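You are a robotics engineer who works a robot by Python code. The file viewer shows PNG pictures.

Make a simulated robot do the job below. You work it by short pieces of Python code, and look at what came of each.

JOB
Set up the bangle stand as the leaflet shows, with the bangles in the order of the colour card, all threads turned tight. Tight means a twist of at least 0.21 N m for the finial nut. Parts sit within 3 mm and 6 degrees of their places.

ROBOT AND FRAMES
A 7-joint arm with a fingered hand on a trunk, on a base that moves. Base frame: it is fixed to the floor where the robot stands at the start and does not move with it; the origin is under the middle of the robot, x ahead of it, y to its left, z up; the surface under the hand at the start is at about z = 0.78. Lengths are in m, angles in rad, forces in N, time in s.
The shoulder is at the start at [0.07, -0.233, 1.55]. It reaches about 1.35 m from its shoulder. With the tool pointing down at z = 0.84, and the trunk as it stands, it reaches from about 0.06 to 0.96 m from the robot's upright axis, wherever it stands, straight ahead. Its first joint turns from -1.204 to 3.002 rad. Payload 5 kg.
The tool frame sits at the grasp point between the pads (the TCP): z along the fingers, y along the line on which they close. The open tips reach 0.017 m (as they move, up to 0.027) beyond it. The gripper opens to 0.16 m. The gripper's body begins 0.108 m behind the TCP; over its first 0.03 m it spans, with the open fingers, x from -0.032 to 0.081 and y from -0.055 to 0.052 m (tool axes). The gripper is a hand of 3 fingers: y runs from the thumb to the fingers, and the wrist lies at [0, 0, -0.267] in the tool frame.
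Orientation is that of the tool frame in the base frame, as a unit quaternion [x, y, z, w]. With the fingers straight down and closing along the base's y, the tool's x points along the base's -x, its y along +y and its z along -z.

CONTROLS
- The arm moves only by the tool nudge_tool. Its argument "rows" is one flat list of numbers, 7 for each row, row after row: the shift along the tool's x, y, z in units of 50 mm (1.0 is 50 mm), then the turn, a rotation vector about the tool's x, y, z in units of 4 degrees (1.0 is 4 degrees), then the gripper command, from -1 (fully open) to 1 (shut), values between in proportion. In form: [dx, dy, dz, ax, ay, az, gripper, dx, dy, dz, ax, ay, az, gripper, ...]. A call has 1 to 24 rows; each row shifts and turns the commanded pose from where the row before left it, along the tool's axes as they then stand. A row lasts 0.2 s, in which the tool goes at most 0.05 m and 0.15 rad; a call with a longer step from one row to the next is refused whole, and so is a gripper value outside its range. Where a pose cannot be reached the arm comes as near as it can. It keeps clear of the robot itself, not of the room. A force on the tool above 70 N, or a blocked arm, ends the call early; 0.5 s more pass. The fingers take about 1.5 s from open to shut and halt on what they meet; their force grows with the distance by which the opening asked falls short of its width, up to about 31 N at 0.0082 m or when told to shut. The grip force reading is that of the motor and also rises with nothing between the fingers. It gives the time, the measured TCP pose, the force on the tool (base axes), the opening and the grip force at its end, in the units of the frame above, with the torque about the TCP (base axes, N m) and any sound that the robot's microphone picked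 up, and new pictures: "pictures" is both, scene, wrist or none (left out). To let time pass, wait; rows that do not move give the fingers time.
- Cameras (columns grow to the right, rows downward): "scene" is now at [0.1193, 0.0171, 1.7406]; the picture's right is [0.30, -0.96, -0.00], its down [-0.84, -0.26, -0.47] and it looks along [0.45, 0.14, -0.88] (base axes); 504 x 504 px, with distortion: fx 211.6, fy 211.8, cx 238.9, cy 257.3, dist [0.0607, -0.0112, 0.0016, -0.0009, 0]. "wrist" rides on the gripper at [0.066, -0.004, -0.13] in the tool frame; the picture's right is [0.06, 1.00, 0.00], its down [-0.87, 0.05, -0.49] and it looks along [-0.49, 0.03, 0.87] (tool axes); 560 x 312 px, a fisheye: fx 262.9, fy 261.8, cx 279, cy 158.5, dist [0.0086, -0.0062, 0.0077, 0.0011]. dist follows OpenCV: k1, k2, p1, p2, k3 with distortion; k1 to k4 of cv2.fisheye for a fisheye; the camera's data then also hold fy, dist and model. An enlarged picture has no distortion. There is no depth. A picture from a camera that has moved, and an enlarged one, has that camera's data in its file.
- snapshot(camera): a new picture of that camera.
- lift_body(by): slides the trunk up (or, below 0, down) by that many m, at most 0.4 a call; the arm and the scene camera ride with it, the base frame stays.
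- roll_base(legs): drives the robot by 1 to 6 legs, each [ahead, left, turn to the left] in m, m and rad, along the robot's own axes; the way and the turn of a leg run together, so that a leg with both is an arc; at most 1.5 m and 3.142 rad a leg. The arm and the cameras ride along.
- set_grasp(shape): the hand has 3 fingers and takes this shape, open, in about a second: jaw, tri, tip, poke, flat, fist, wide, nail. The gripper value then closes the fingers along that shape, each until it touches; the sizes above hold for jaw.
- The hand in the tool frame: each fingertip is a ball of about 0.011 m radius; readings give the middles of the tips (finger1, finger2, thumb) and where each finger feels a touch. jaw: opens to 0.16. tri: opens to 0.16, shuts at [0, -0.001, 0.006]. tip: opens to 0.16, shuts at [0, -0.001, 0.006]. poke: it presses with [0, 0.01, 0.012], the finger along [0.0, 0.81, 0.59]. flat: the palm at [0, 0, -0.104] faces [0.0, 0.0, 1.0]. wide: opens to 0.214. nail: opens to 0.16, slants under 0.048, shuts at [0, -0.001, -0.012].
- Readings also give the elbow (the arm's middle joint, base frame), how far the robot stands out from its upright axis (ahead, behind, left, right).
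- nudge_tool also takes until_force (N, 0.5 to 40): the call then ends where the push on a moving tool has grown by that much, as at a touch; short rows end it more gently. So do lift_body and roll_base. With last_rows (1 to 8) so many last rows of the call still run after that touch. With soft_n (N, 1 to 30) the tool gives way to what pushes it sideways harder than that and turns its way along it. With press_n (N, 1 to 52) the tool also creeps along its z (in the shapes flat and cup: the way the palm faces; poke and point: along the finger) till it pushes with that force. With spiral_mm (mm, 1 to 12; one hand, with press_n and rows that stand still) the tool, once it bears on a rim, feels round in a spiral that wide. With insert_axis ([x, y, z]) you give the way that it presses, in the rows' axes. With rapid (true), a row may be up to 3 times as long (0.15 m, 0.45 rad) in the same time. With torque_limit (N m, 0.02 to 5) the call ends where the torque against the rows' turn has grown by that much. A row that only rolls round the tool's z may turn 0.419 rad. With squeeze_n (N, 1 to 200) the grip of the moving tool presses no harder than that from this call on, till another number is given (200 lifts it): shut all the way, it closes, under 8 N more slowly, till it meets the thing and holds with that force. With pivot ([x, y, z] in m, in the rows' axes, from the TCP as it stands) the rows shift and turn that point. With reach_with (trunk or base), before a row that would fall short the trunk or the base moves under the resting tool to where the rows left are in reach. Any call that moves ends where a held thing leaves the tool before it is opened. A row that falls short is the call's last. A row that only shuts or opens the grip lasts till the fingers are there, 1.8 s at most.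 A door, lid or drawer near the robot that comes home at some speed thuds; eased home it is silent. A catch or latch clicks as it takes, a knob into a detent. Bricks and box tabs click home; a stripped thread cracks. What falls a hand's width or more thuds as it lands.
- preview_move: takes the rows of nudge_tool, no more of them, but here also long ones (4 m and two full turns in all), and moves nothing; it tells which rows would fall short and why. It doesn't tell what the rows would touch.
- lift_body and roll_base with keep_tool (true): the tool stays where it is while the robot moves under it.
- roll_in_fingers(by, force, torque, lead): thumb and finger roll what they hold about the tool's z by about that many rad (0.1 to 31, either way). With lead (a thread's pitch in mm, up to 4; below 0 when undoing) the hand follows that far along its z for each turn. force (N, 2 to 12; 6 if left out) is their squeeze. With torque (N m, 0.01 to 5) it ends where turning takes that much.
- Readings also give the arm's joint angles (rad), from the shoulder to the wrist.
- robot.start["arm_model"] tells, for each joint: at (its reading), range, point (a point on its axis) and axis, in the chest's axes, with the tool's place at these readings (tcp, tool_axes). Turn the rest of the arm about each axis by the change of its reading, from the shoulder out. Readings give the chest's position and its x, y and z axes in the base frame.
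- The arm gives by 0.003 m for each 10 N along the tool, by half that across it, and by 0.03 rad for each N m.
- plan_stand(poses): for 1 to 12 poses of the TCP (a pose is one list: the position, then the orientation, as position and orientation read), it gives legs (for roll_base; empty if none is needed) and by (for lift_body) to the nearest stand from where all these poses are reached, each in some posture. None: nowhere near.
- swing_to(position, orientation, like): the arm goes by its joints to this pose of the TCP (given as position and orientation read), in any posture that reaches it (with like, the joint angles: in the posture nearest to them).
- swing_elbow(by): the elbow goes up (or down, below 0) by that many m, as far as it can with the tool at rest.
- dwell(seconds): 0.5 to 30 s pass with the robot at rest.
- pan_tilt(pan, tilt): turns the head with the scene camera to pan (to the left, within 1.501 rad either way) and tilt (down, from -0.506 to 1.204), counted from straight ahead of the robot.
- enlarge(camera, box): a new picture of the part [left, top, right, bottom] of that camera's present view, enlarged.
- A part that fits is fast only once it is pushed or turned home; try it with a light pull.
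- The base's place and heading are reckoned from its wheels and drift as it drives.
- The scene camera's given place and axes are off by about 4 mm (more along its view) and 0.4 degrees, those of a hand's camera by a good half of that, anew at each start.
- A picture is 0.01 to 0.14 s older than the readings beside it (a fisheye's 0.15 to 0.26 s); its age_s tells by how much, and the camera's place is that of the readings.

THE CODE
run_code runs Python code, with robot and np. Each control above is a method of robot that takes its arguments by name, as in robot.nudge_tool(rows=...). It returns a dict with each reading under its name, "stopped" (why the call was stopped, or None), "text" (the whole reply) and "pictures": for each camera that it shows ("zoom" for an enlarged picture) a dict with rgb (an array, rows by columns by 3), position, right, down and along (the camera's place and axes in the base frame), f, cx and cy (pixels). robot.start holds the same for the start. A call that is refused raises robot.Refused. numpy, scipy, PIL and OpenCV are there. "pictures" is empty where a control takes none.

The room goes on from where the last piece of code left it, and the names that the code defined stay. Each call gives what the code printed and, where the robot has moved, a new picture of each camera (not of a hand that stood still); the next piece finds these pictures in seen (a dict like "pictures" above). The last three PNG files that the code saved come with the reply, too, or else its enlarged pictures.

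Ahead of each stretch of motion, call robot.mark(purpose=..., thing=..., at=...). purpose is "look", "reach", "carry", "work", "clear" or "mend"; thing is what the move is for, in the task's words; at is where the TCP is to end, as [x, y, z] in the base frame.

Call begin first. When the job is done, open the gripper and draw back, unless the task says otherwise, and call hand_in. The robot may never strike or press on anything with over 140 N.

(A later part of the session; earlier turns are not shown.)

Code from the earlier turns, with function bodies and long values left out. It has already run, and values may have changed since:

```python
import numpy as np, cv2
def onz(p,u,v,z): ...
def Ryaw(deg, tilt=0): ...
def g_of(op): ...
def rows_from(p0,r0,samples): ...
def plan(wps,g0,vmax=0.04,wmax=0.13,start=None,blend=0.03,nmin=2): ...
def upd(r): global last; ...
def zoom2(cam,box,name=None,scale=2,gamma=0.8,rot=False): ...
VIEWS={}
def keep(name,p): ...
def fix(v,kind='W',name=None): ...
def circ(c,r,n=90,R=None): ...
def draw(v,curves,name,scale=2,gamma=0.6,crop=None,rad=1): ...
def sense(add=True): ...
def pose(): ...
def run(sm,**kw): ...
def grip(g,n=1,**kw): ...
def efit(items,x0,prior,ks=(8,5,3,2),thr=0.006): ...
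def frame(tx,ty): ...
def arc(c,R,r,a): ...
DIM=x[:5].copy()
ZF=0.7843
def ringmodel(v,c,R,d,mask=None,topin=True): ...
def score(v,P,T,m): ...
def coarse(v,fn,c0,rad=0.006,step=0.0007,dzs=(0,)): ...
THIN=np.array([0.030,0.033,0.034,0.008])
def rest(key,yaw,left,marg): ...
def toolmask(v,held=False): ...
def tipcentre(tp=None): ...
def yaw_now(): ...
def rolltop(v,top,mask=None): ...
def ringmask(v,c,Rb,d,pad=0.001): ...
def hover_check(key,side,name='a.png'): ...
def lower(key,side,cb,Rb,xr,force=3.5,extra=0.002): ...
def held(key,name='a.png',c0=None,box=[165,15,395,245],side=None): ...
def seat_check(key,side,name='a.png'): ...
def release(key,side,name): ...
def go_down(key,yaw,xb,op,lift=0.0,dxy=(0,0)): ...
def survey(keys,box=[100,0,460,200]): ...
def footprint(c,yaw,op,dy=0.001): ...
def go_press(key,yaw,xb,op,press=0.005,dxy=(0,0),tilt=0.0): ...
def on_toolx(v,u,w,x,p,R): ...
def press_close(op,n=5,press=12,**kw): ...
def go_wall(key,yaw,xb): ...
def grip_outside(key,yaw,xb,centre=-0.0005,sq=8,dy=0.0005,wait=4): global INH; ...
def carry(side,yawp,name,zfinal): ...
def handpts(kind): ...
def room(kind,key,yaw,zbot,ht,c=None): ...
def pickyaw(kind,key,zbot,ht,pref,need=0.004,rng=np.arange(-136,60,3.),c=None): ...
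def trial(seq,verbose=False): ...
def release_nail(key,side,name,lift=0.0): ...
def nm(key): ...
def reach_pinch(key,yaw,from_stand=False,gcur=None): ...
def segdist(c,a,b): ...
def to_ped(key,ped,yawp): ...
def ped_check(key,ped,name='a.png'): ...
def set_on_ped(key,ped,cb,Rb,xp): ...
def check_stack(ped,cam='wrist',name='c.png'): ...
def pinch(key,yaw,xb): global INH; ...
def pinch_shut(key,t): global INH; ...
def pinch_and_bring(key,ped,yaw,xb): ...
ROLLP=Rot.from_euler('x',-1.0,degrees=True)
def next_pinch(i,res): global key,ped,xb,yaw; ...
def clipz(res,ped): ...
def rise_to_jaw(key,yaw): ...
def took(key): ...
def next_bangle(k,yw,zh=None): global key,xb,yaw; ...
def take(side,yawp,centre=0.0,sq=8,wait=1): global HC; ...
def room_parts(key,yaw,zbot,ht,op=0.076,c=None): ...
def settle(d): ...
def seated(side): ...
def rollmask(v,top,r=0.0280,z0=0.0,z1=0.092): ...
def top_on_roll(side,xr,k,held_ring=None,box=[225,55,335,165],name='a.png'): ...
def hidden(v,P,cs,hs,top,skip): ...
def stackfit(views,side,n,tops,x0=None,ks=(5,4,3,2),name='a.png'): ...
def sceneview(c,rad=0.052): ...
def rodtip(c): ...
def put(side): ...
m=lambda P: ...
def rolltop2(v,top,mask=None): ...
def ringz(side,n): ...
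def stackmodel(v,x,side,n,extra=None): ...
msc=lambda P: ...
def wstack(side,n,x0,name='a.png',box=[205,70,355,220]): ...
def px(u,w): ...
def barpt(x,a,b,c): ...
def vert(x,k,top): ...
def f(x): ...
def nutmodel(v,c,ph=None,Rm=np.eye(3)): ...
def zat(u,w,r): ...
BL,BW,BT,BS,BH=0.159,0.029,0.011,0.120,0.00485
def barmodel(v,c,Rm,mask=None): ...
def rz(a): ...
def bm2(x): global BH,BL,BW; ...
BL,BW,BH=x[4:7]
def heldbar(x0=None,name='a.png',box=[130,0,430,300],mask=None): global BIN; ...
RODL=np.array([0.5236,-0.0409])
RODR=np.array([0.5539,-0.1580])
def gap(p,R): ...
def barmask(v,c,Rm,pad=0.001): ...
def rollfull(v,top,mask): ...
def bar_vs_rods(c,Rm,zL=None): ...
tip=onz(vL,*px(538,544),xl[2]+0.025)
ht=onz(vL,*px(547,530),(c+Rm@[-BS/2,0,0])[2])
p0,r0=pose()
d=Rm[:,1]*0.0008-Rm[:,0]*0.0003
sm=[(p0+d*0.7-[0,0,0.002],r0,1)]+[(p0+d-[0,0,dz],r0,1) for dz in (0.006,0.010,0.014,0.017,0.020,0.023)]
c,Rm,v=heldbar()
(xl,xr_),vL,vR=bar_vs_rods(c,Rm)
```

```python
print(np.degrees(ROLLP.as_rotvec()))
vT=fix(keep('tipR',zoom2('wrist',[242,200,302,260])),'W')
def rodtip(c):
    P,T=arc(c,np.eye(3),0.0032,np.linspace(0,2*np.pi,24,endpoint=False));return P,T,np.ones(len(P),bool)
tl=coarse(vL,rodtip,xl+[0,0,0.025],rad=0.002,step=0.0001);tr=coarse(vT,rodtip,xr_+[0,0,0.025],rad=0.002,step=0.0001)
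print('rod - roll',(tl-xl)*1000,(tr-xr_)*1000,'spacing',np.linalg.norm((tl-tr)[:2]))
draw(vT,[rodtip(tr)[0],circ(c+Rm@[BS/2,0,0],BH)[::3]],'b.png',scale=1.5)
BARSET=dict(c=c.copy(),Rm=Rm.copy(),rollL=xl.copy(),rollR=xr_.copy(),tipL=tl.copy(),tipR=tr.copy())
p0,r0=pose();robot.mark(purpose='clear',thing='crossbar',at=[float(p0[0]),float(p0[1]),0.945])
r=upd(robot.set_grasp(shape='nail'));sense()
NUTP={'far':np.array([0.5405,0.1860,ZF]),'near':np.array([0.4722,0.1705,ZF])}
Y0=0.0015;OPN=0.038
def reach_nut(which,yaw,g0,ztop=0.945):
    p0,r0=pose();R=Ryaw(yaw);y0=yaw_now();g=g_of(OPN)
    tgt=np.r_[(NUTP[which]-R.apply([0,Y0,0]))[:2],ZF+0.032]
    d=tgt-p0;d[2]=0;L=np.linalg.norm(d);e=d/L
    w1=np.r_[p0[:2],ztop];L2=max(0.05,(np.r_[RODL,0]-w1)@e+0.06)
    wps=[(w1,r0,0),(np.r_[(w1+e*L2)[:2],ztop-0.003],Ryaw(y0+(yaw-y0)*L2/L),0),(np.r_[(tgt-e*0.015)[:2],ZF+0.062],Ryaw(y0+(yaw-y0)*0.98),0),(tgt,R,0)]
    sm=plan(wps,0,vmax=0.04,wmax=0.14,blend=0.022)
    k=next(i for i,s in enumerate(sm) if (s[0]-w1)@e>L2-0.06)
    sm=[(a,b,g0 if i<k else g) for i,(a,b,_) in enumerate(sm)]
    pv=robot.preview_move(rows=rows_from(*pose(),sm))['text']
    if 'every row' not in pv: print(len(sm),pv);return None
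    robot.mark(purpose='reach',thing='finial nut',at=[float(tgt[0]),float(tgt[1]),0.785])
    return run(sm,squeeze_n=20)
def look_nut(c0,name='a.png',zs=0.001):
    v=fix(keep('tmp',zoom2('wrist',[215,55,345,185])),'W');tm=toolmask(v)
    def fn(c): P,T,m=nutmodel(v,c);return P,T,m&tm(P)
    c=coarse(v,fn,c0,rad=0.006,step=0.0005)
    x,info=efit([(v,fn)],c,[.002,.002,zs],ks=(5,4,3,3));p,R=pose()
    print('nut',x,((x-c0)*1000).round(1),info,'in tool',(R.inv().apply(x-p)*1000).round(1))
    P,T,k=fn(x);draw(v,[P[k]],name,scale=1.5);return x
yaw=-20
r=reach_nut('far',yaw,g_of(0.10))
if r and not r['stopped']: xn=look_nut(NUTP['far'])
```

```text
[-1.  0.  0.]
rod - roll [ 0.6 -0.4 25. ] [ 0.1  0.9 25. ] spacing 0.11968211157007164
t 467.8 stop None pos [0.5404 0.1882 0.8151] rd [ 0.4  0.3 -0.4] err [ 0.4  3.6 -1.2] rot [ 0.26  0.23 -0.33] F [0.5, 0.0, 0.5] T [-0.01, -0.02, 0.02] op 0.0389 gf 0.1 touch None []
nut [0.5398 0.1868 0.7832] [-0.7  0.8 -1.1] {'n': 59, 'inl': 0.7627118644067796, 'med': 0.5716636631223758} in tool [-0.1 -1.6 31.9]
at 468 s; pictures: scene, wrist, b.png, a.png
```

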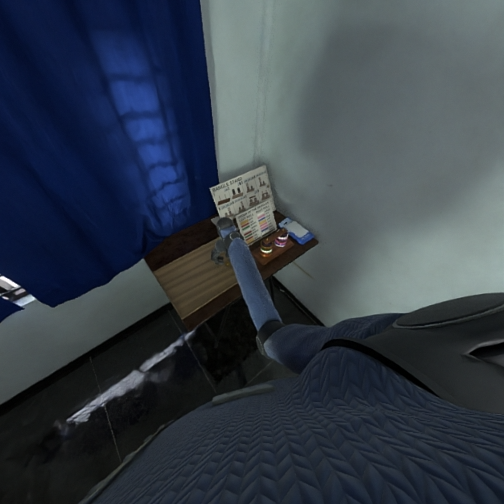

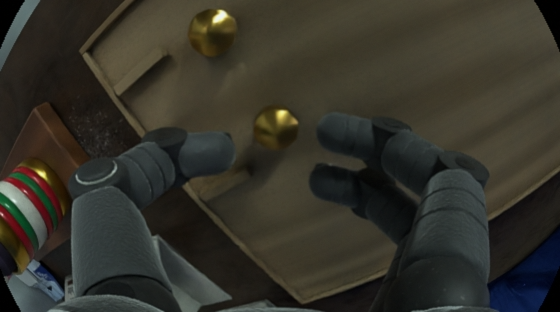

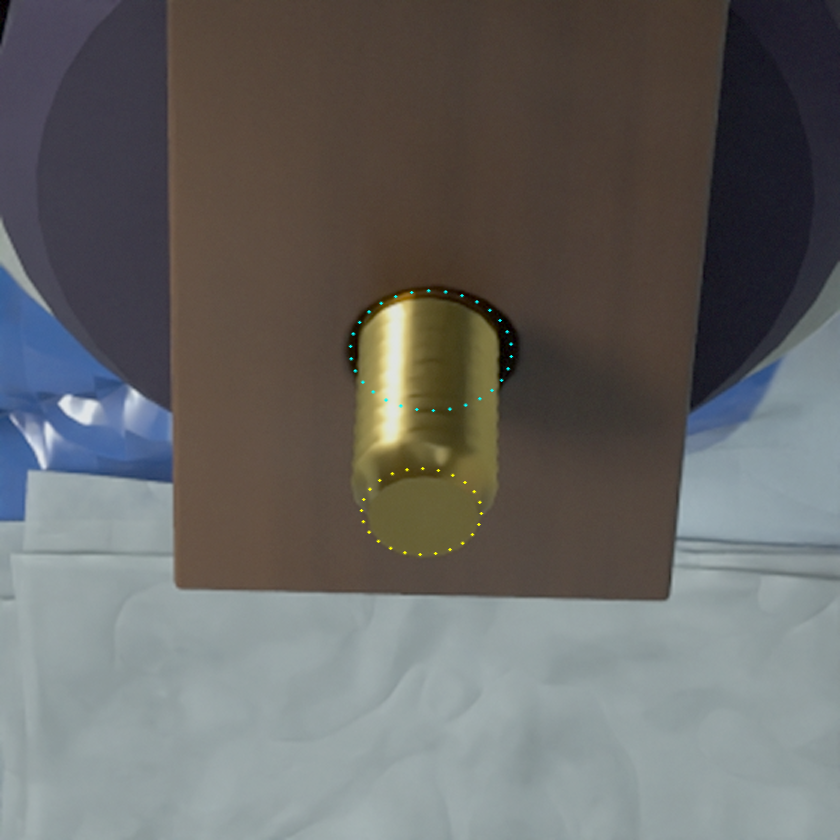

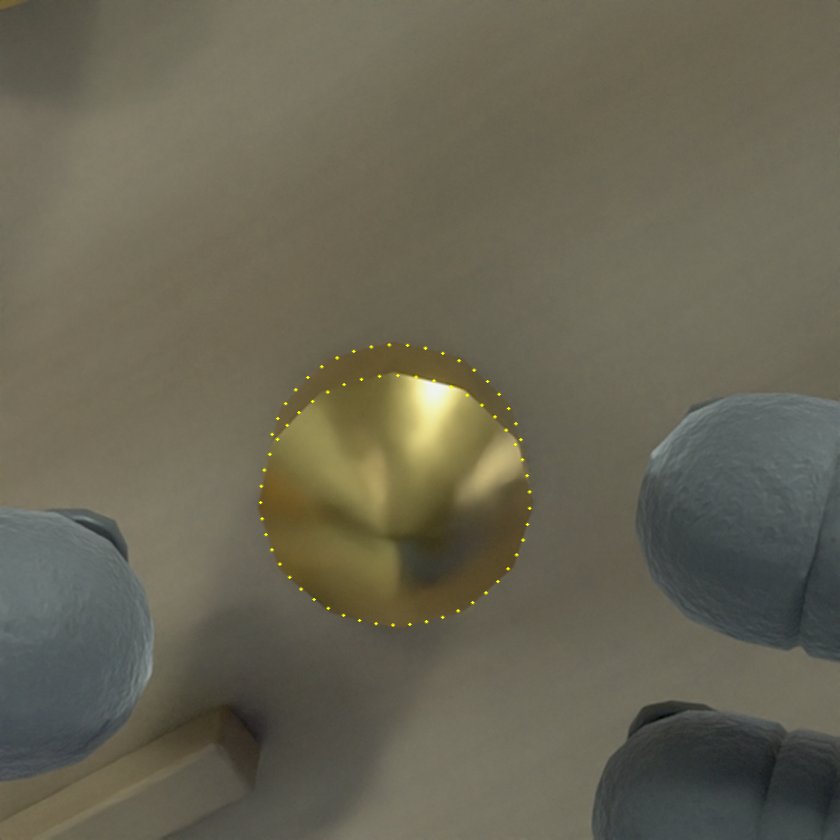

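```python
def nut12(v,c,Rm,ph,mask=None):
    o=(v['position']-c)@Rm;a=ph+np.arange(13)*np.pi/6;Vx=np.c_[np.cos(a),np.sin(a),0*a]*NR;P=[];T=[];M=[]
    for k in range(12):
        e=Vx[k+1]-Vx[k];n=(Vx[k+1]+Vx[k])/2;n/=np.linalg.norm(n);face=(o-Vx[k])@n
        for f in(0.2,0.4,0.6,0.8):
            q=Vx[k]+e*f;P+=[q+[0,0,NH],q];T+=[e/np.linalg.norm(e)]*2;M+=[True,face>0.02]
    P=np.array(P)@Rm.T+c;M=np.array(M)
    if mask is not None: M&=mask(P)
    return P,np.array(T)@Rm.T,M
NR,NH=0.0143,0.0101
def fit_nut(v,c0,Rm0=np.eye(3),mask=None,zs=0.002,ts=0.02,rad=0.002):
    best=(-1,)
    for ph in np.radians(np.arange(0,30,3)):
        c=coarse(v,lambda c:nut12(v,c,Rm0,ph,mask),c0,rad=rad,step=0.0004);s=score(v,*nut12(v,c,Rm0,ph,mask))
        if s>best[0]: best=(s,c,ph)
    x,info=efit([(v,lambda x:nut12(v,x[:3],Rm0@frame(*x[4:6]),x[3],mask))],np.r_[best[1],best[2],0,0],[.002,.002,zs,.2,ts,ts],ks=(5,4,3,2))
    return x[:3],Rm0@frame(*x[4:6]),x[3],info
v=fix(VIEWS['tmp'],'W');cn,Rn,ph,info=fit_nut(v,xn,mask=toolmask(v),ts=0.002);print(cn,np.degrees(ph),info)
def down_to_nut(xn,yaw):
    R=Ryaw(yaw);xy=(xn-R.apply([0,Y0,0]))[:2];g=g_of(OPN)
    p0,r0=pose();z=xn[2]-0.004;dz=p0[2]-z;n=int(np.ceil((dz-0.004)/0.005))
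    sm=[(np.r_[xy,p0[2]-0.004-(dz-0.004)*i/n],R,g) for i in range(n+1)]
    return run(sm,until_force=3)
r=down_to_nut(xn,yaw)
p,R=pose();xn2=look_nut(np.r_[xn[:2],p[2]],'b.png')
t=R.inv().apply(xn2-p)
if t[2]<0.003 and abs(t[0])<0.003 and abs(t[1]-Y0)<0.004:
    r=grip(1.0,squeeze_n=7,press_n=3)
    p,R=pose();v=fix(keep('tmp',zoom2('wrist',[235,85,325,175])),'W');tm=toolmask(v)
    cn,Rn,ph,info=fit_nut(v,p+R.apply([0,Y0,0]),mask=tm,rad=0.003);print('nut in tool',R.inv().apply(cn-p)*1000,'tilt',np.degrees(Rn[:2,2]),info)
    P,T,k=nut12(v,cn,Rn,ph,tm);draw(v,[P[k]],'a.png',scale=1.5)
```

```text
[0.5392 0.187  0.7847] 13.946246306332604 {'n': 56, 'inl': 1.0, 'med': 0.10905518674505127}
t 470.1 stop stopped in row 8: the force on the tool changed by as much as was asked; the commanded pose now lies on the row's line, as far along as the tool got pos [0.5395 0.1832 0.7852] rd [ 0.9 -1.7  0.3] err [ 0.2 -2.2  6. ] rot [ 0.24 -0.24  0.22] F [0.7, -0.2, 0.8] T [0.03, 0.02, -0.04] op 0.0383 gf 0.1 touch [[0.0181, 0.0231, -0.0006], None, None] []
nut [0.54   0.1874 0.7858] [0.2 0.6 0.6] {'n': 52, 'inl': 0.6923076923076923, 'med': 0.5712227054643928} in tool [ 0.9  4.1 -0.6]
t 471.6 stop None pos [0.5405 0.1816 0.7849] F [-0.4, 0.0, 3.9] T [0.09, 0.0, 0.01] op 0.0179 gf 6.8 tips [[0.0142, 0.019, -0.012], [-0.0149, 0.0164, -0.0121], [0.0004, -0.0236, -0.0141]] touch [[0.0135, 0.0139, -0.0078], [-0.0093, 0.0091, -0.0119], [0.0018, -0.0139, -0.0126]] []
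nut in tool [ 0.5894 -1.0311 -2.1321] tilt [0.303  0.1159] {'n': 27, 'inl': 1.0, 'med': 0.08298994388257833}
at 472 s; pictures: scene, wrist, b.png, a.png
```

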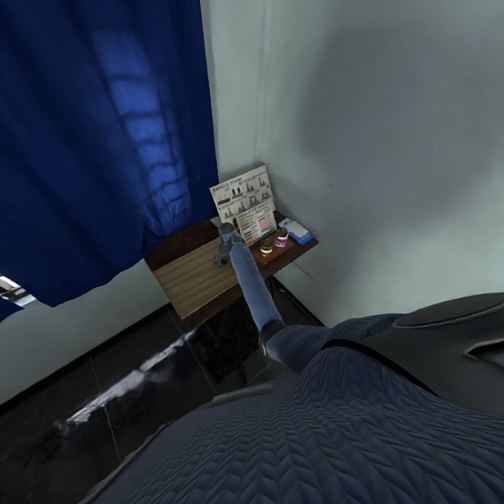

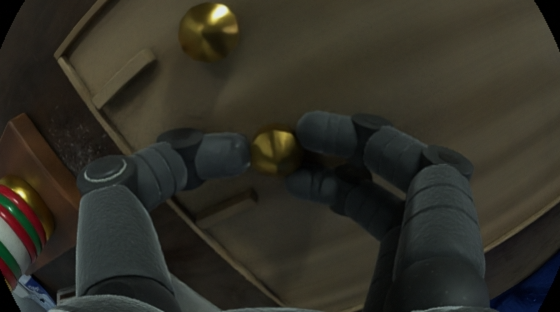

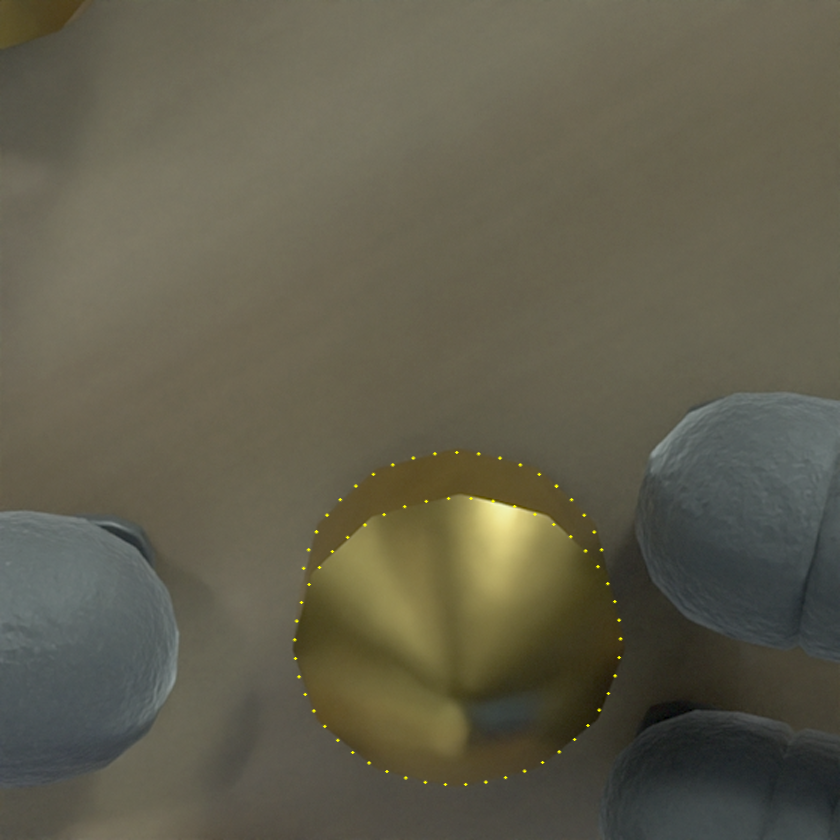

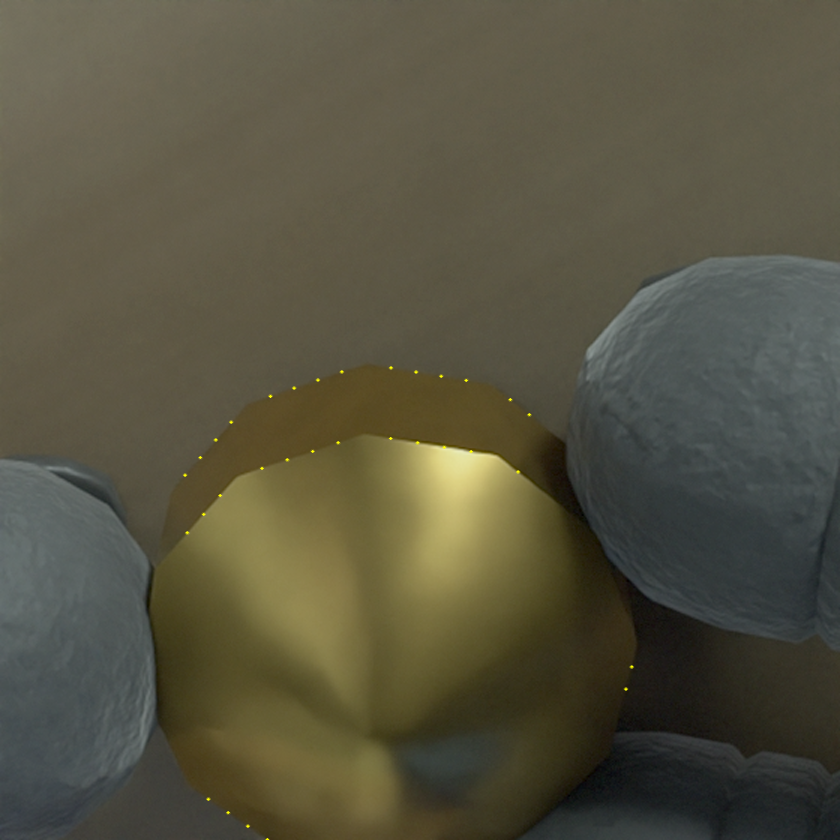

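```python
NIN=R.inv().apply(cn-p)
def carry_nut(rod,yawp,gap=0.006):
    p0,r0=pose();R=Ryaw(yawp);y0=yaw_now();hov=np.r_[rod,0.918+gap]-R.apply(NIN)
    w1=p0+[0,0,0.04];w3=np.r_[hov[:2],0.941];d=w3-w1;d[2]=0;L=np.linalg.norm(d);e=d/L
    L2=max(0.075,(w3-np.r_[RODL,0])@e+0.075);w2=np.r_[(w3-e*L2)[:2],0.940]
    sm=[(p0+[0,0,0.004],r0,1)]+plan([(w1,r0,1),(w2,Ryaw(y0+(yawp-y0)*0.6),1),(w3,R,1),(hov,R,1)],1,vmax=0.036,wmax=0.13,blend=0.022)
    pv=robot.preview_move(rows=rows_from(*pose(),sm))['text']
    if 'every row' not in pv: print(len(sm),pv);return None
    robot.mark(purpose='carry',thing='finial nut',at=[float(hov[0]),float(hov[1]),0.913])
    return run(sm)
def nut_in_hand(name='a.png'):
    global NIN
    p,R=pose();v=fix(keep('nutH',zoom2('wrist',[228,100,328,200])),'W');tm=toolmask(v)
    cn,Rn,ph,info=fit_nut(v,p+R.apply(NIN),mask=tm,rad=0.0016,ts=0.04);NIN=R.inv().apply(cn-p)
    print('nut',cn,'in tool',(NIN*1000).round(1),'tilt',np.degrees(Rn[:2,2]).round(1),'phase',np.degrees(ph).round(1),info)
    P,T,k=nut12(v,cn,Rn,ph,tm)
    if name: draw(v,[P[k]],name,scale=1.5)
    return cn,Rn,ph
r=carry_nut(RODR,-55)
cn,Rn,ph=nut_in_hand()
keep('tmp',zoom2('wrist',[190,40,370,220],'b.png',gamma=0.6))
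```

```text
t 475.2 stop None pos [ 0.5542 -0.1577  0.9207] rd [ 0.5 -0.1 -1.7] err [-0.9  0.2 -1.2] rot [-0.09 -0.17  0.29] F [0.4, 0.0, -1.1] T [0.0, -0.02, 0.02] op 0.0164 gf 6.9 touch [[0.0104, 0.0121, -0.0118], [-0.0092, 0.0098, -0.0126], [0.0021, -0.0132, -0.0135]] []
nut [ 0.5539 -0.1576  0.9227] in tool [ 0.2 -0.3 -2. ] tilt [0.2 2.4] phase 14.5 {'n': 32, 'inl': 1.0, 'med': 0.11603302583467759}
at 475 s; pictures: scene, wrist, a.png, b.png
```

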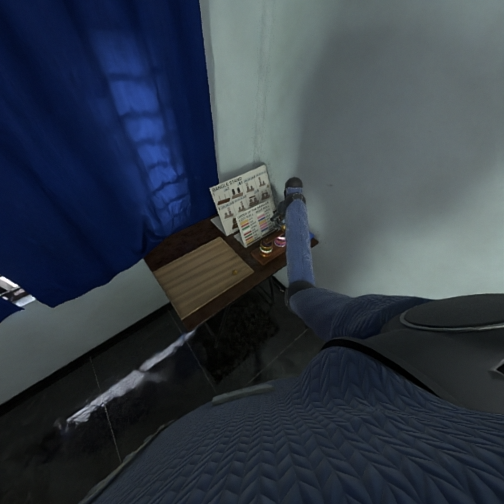

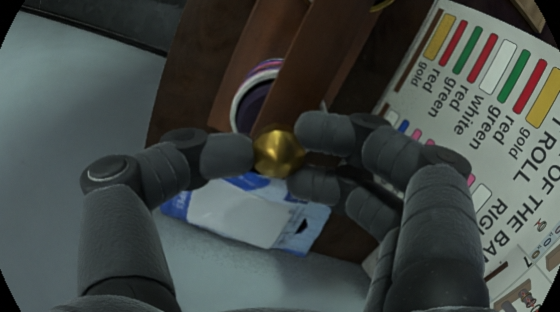

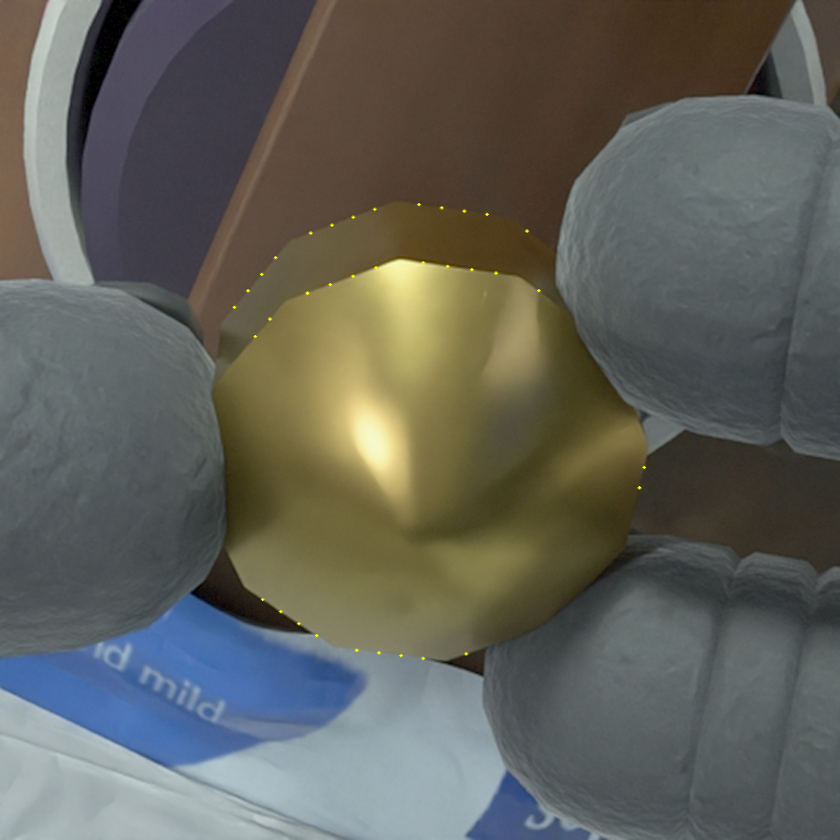

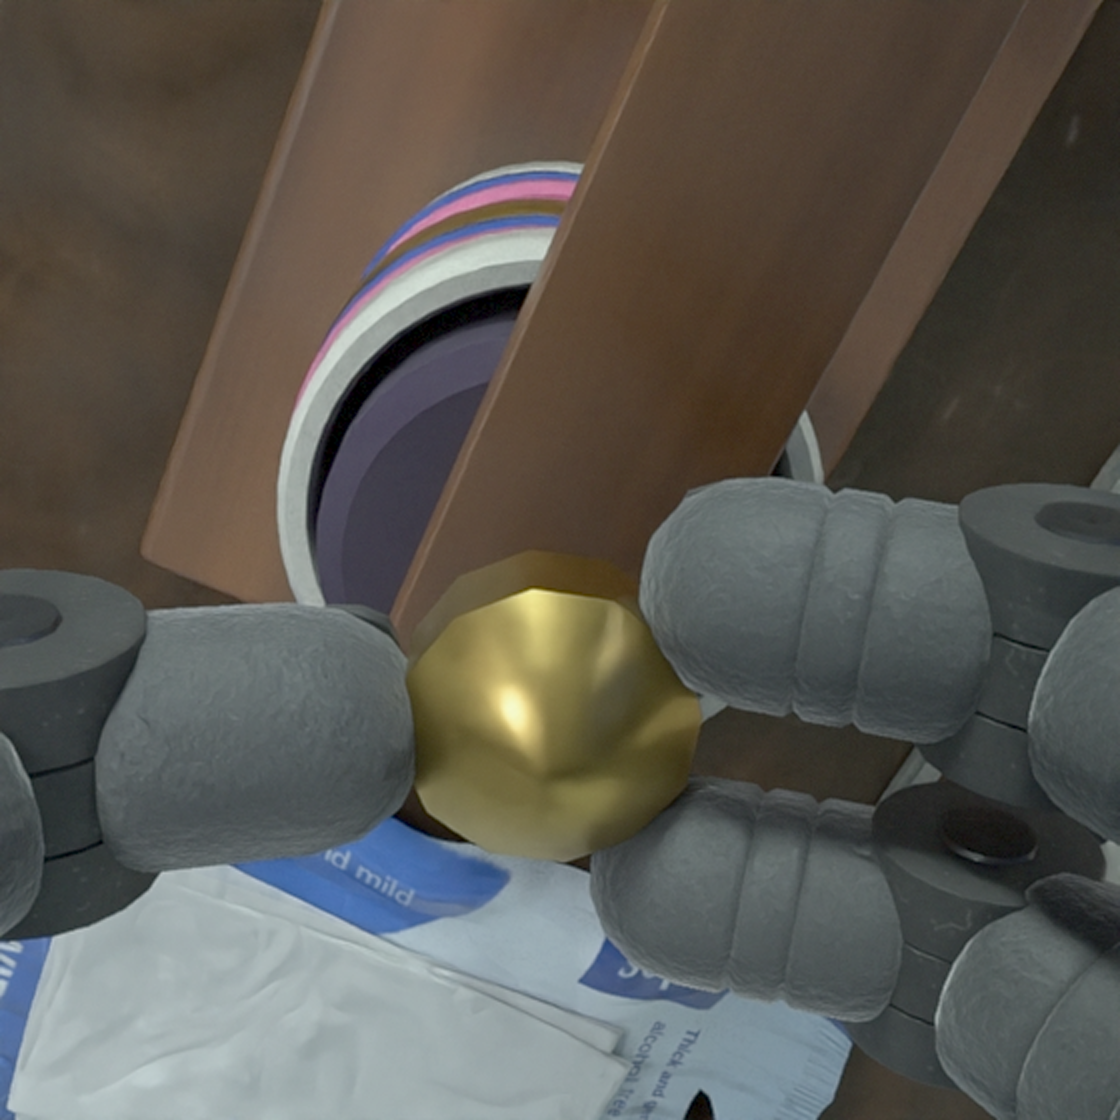

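```python
BT=0.012
def nutmask(v,cn,pad=0.001):
    def m(P):
        o=v['position'];ok=np.ones(len(P),bool)
        for z,r in((0,0.0143),(0.005,0.0143),(0.010,0.0143),(0.015,0.008),(0.021,0.001)):
            t=(cn[2]+z-o[2])/(P[:,2]-o[2]);Q=o[:2]+t[:,None]*(P[:,:2]-o[:2]);ok&=np.linalg.norm(Q-cn[:2],axis=1)>r+pad
        return ok
    return m
def find_rod(side,cn,name='a.png',box=[190,40,370,220]):
    v=fix(keep('tmp',zoom2('wrist',box)),'W');tm=toolmask(v);nmk=nutmask(v,cn)
    roll0=BARSET['roll'+side];cb=np.r_[BARSET['c'][:2],roll0[2]+BT];a=np.arctan2(BARSET['Rm'][1,0],BARSET['Rm'][0,0]);Rb=rz(a)
    ringoff={'R':[0.0003,0.0015,-0.0241],'L':[-0.0001,0.0005,-0.0241]}[side]
    def fn(x,parts=False):
        d=x[:3];bm=barmask(v,cb+d,Rb);m=lambda P:tm(P)&nmk(P)&bm(P)
        P1,T1,k1=rollfull(v,roll0+d,m)
        P2,T2,k2=barmodel(v,cb+d+Rb[:,1]*x[3],Rb,None);k2=k2&tm(P2)&nmk(P2)&(np.linalg.norm((P2-roll0-d)[:,:2],axis=1)<0.07)&(np.linalg.norm((P2-roll0-d)[:,:2],axis=1)>0.008)
        rm=rollmask(v,roll0+d)
        P3,T3,k3=ringmodel(v,roll0+d+ringoff+np.r_[x[4:6],0],np.eye(3),np.r_[THIN[:3],0.014],lambda P:m(P)&rm(P),False)
        return np.vstack([P1,P2,P3]),np.vstack([T1,T2,T3]),np.r_[k1,k2,k3]
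    d0=coarse(v,lambda d:fn(np.r_[d,0,0,0]),np.zeros(3),rad=0.004,step=0.0004,dzs=(-0.002,0,0.002))
    n0=len(fn(np.r_[d0,0,0,0])[0])
    x,info=efit([(v,fn)],np.r_[d0,0,0,0],[.002,.002,.002,.0003,.0003,.0003],ks=(4,3,2,2),thr=0.003)
    rod=roll0+x[:3]+np.r_[{'R':[0.0004,0.0005],'L':[0.0005,-0.0003]}[side],0.025]
    P,T,k=fn(x)
    if name: draw(v,[P[k]],name,scale=1.5)
    print('shift',(x*1000).round(1),info,'rod tip',rod,'rod - nut',((rod-cn)*1000).round(1));return rod
rod=find_rod('R',cn)
```

```text
shift [ 0.5 -0.4  1.2 -1.  -0.2 -0.2] {'n': 97, 'inl': 0.8969072164948454, 'med': 0.160882630391082} rod tip [ 0.5541 -0.1577  0.9188] rod - nut [ 0.3 -0.1 -3.9]
at 475 s; pictures: a.png
```

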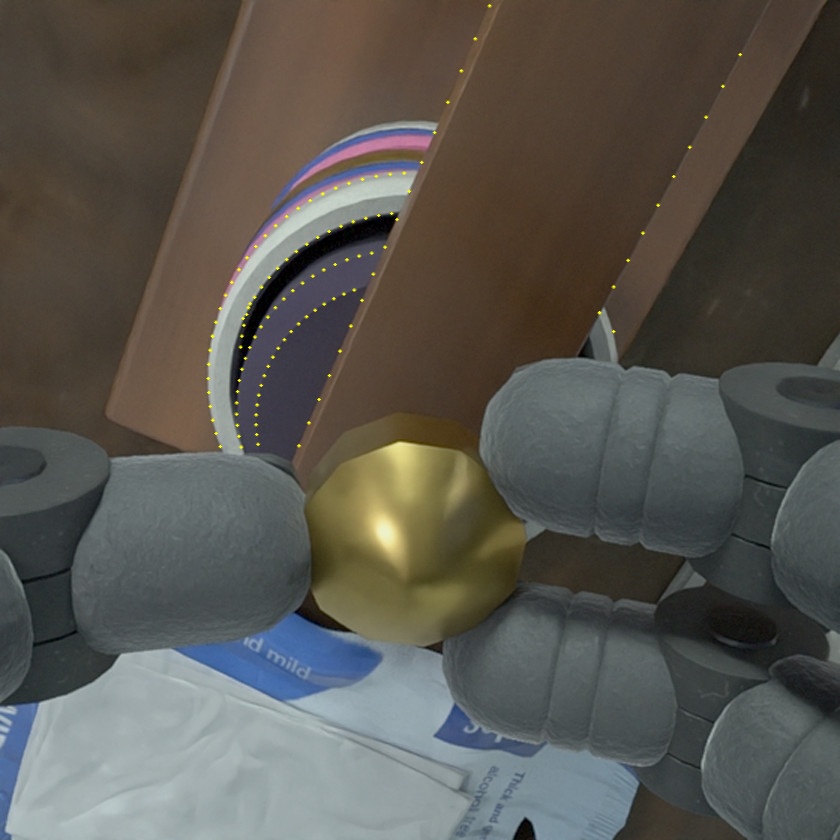

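```python
p0,r0=pose();d=np.r_[(rod-cn)[:2],0]
sm=[(p0+d-[0,0,dz],r0,1) for dz in (0.002,0.004,0.006,0.008,0.010,0.012,0.014)]
r=run(sm,until_force=2.5)
cn,Rn,ph=nut_in_hand('b.png');rod=find_rod('R',cn)
zoom2('scene',[262,215,297,250],'c.png',gamma=0.6)
```

```text
t 477.1 stop stopped in row 7: the force on the tool changed by as much as was asked; the commanded pose now lies on the row's line, as far along as the tool got pos [ 0.5559 -0.1579  0.9093] rd [-1.   0.2  0.7] err [ 1.4 -0.2  2.6] rot [ 0.17  0.09 -0.5 ] F [1.0, -2.1, -1.7] T [0.02, 0.03, 0.0] op 0.0161 gf 7.2 touch [[0.0096, 0.0116, -0.0115], [-0.0097, 0.0091, -0.0122], [0.0023, -0.0128, -0.0144]] []
nut [ 0.5556 -0.1581  0.9112] in tool [ 0.  -0.3 -1.9] tilt [ 0.  -0.1] phase 13.1 {'n': 33, 'inl': 1.0, 'med': 0.04833529704773669}
shift [ 1.   0.8  2.2 -1.  -0.1 -0.1] {'n': 78, 'inl': 0.9230769230769231, 'med': 0.1827917304749765} rod tip [ 0.5546 -0.1565  0.9199] rod - nut [-0.9  1.6  8.7]
at 477 s; pictures: scene, wrist, b.png, a.png, c.png
```

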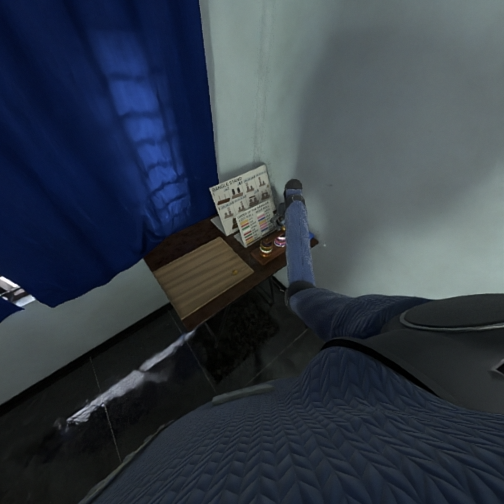

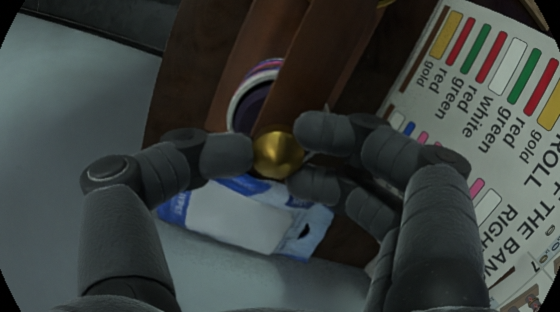

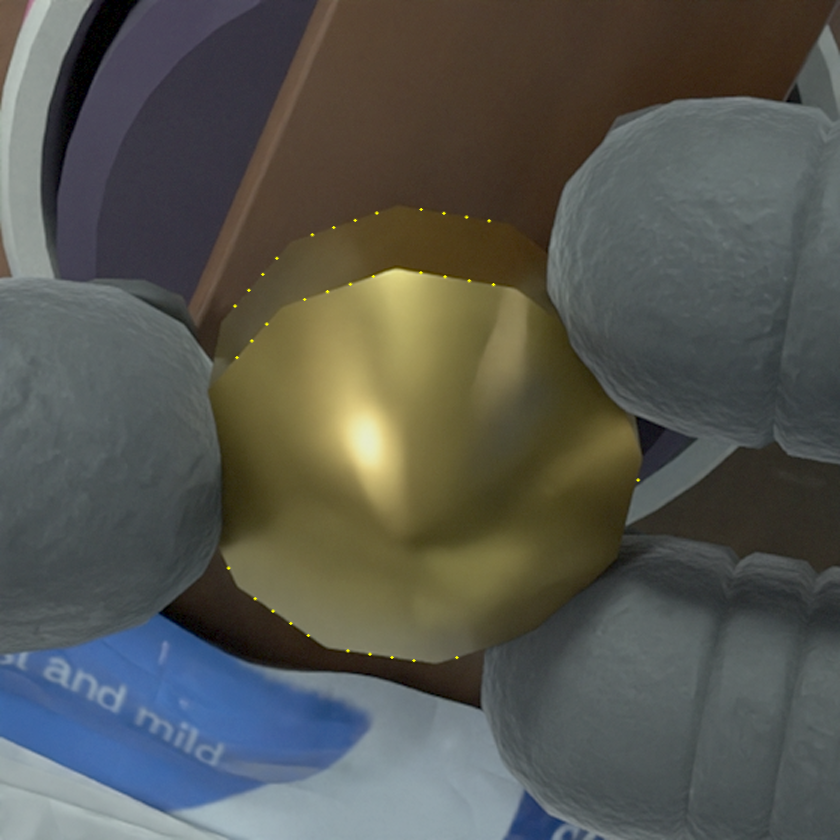

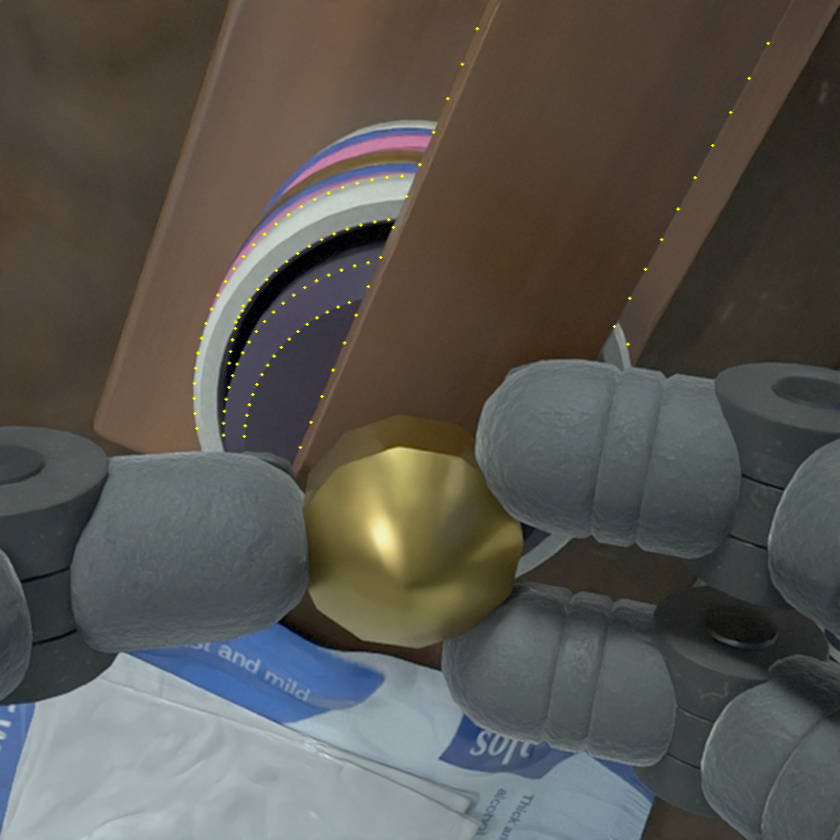

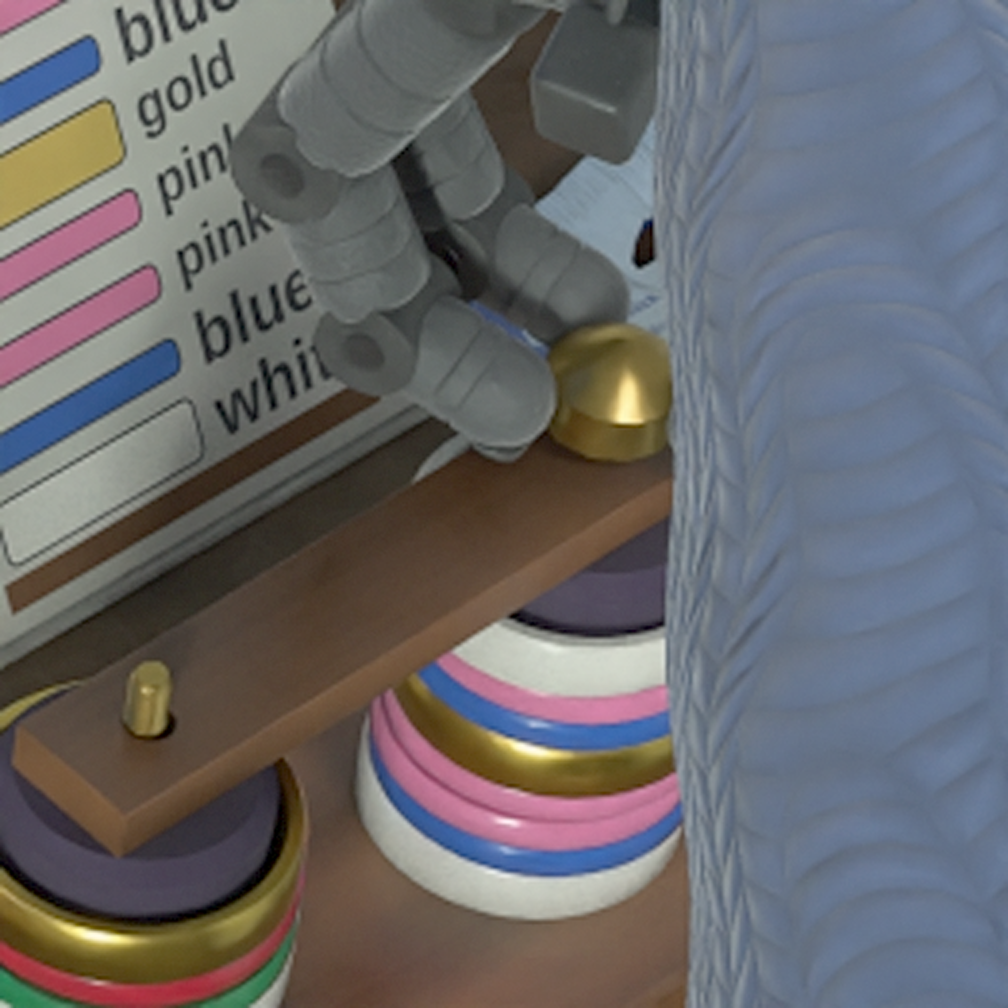

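```python
p0,r0=pose();robot.mark(purpose='work',thing='finial nut on the right rod',at=[float(p0[0]),float(p0[1]),0.905])
def nut_height(side,name='a.png'):
    """the nut's gap over the crossbar from the head camera and its phase from the wrist camera"""
    vs=fix(zoom2('scene',[262,215,297,250] if side=='R' else [250,222,285,257],name,gamma=0.6),'S');return vs
r=upd(robot.roll_in_fingers(by=6.3,force=6,torque=0.12,lead=1.25));sense()
print(r['text'])
cn,Rn,ph=nut_in_hand('b.png');rod=find_rod('R',cn,None)
vs=nut_height('R','c.png')
```

```text
time: 497.3
position: [0.554, -0.156, 0.9106]
orientation: [0.884, -0.468, 0.004, 0.0]
ft_force: [0.0, 0.3, -0.1]
mean force: [0.55, 0.02, 0.24]
ft_torque: [0.01, 0.03, 0.01]
opening: 0.0242
grasp_force: 0.0
shape: nail
fingertips: [[0.0147, 0.0233, -0.0098], [-0.0149, 0.022, -0.0121], [0.0, -0.0253, -0.0124]]
joint angles: [0.513, 0.328, 0.099, 1.22, 0.873, -1.868, 1.429]
elbow: [0.0991, 0.0289, 1.1048]
trunk travel left (down, up): [-0.939, 0.001]
robot x, y, heading: [-0.265, 0.4508, -0.01]
stands out: [0.904, 0.28, 0.28, 0.675]
chest position: [-0.2522, 0.4473, 1.5483]
chest axes: [[0.9999, -0.0133, -0.0042], [0.0134, 0.9999, 0.0044], [0.0042, -0.0044, 1.0]]
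head pan, tilt: [-0.398, 0.902]
stops so far: 2, the hardest at 76 N
fingers rolled: 6.301
strokes: 3
nut [ 0.5539 -0.1567  0.9087] in tool [-0.9 -0.1  1.2] tilt [0.1 0.2] phase 14.5 {'n': 55, 'inl': 0.9818181818181818, 'med': 0.12304748571229836}
shift [ 1.2 -0.6 -0.9  0.1  0.1 -0.1] {'n': 141, 'inl': 0.8652482269503546, 'med': 0.23923987600201524} rod tip [ 0.5548 -0.1579  0.9168] rod - nut [ 1.  -1.2  8.1]
at 497 s; pictures: scene, wrist, b.png, c.png
```

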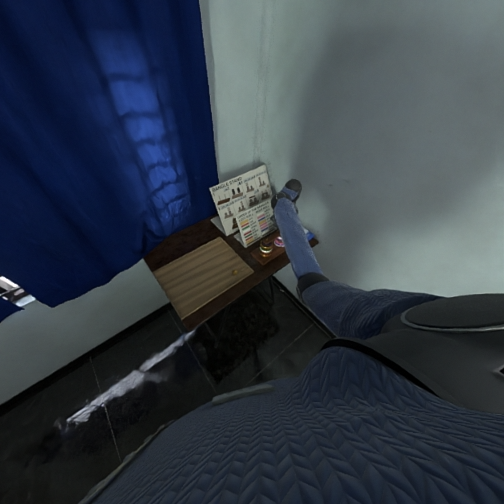

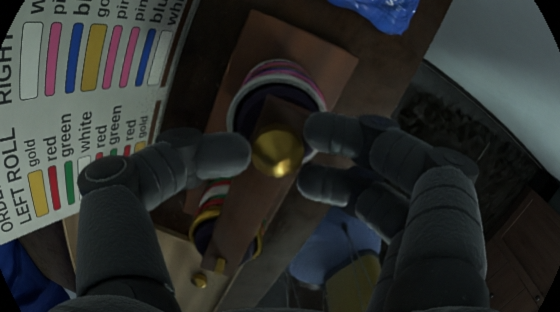

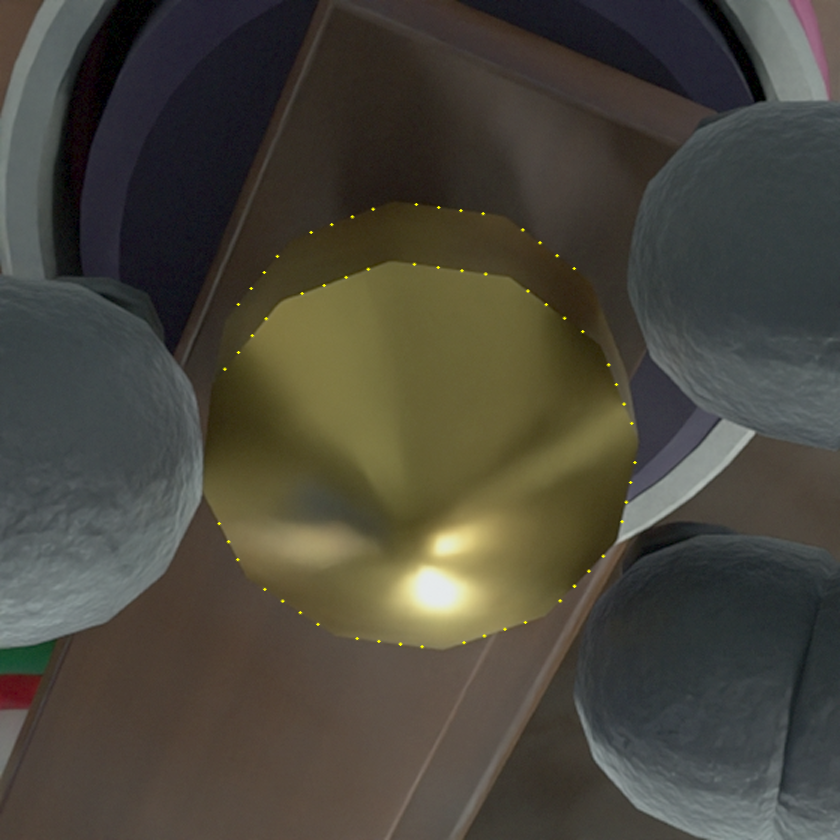

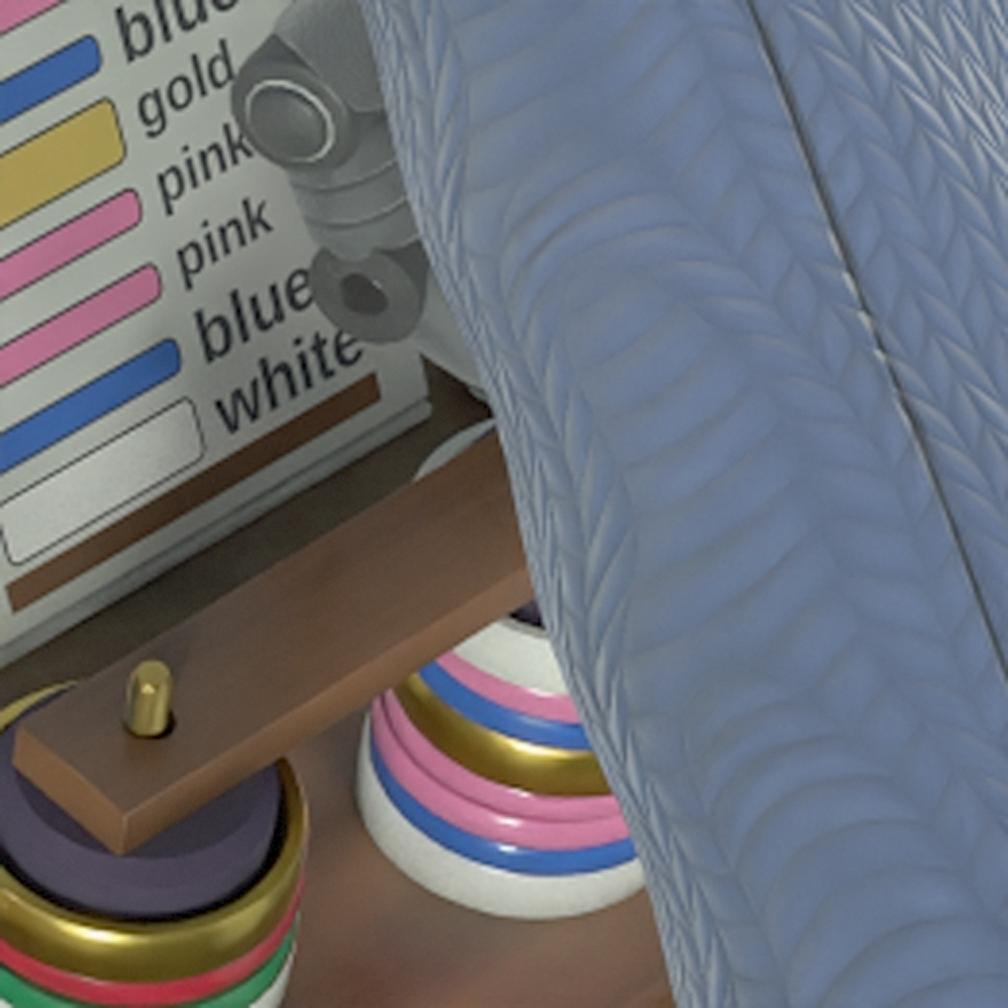

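```python
p0,r0=pose();d=r0.apply([-0.0010,0.0002,0]);d[2]=-0.002
run([(p0+d,r0,g_of(0.0242))])
r=upd(robot.roll_in_fingers(by=18.7,force=6,torque=0.10,lead=1.25));sense()
print('\n'.join(l for l in r['text'].split('\n') if not l.startswith(('chest','trunk','robot x','stands','head'))))
cn,Rn,ph=nut_in_hand('b.png');rod=find_rod('R',cn,'a.png')
vs=nut_height('R','c.png');print(yaw_now())
```

```text
t 497.7 stop None pos [ 0.5544 -0.156   0.9075] rd [-0.2  0.4  1.2] err [ 0.8  0.8 -0.4] rot [ 0.03  0.01 -0.03] F [0.3, 0.7, -0.2] T [-0.03, 0.0, 0.0] op 0.0242 gf 0.1 touch None []
time: 567.3
position: [0.5551, -0.1575, 0.9062]
orientation: [-0.287, 0.958, -0.009, -0.003]
ft_force: [0.7, 0.3, 1.0]
mean force: [0.18, -0.18, -0.02]
ft_torque: [0.03, 0.0, -0.01]
opening: 0.0273
grasp_force: 0.1
shape: nail
fingertips: [[0.0155, 0.0236, -0.0112], [-0.0149, 0.022, -0.0121], [0.0002, -0.0273, -0.0125]]
touch: [-, [-0.0175, 0.0208, -0.0011], -]
joint angles: [0.581, 0.407, -0.122, 1.084, 1.353, -1.963, 2.66]
elbow: [0.1206, -0.0014, 1.1375]
stops so far: 2, the hardest at 76 N
fingers rolled: 17.279
strokes: 8
nut [ 0.5558 -0.1563  0.9065] in tool [-1.4 -0.7 -1.6] tilt [-0.  0.] phase 6.6 {'n': 55, 'inl': 1.0, 'med': 0.11146594230433148}
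shift [ 1.5  0.2 -0.3  0.6 -0.4  0.3] {'n': 102, 'inl': 0.9117647058823529, 'med': 0.18072856976650903} rod tip [ 0.5551 -0.1571  0.9174] rod - nut [-0.7 -0.8 10.9]
33.23610406719289
at 567 s; pictures: scene, wrist, b.png, a.png, c.png
```

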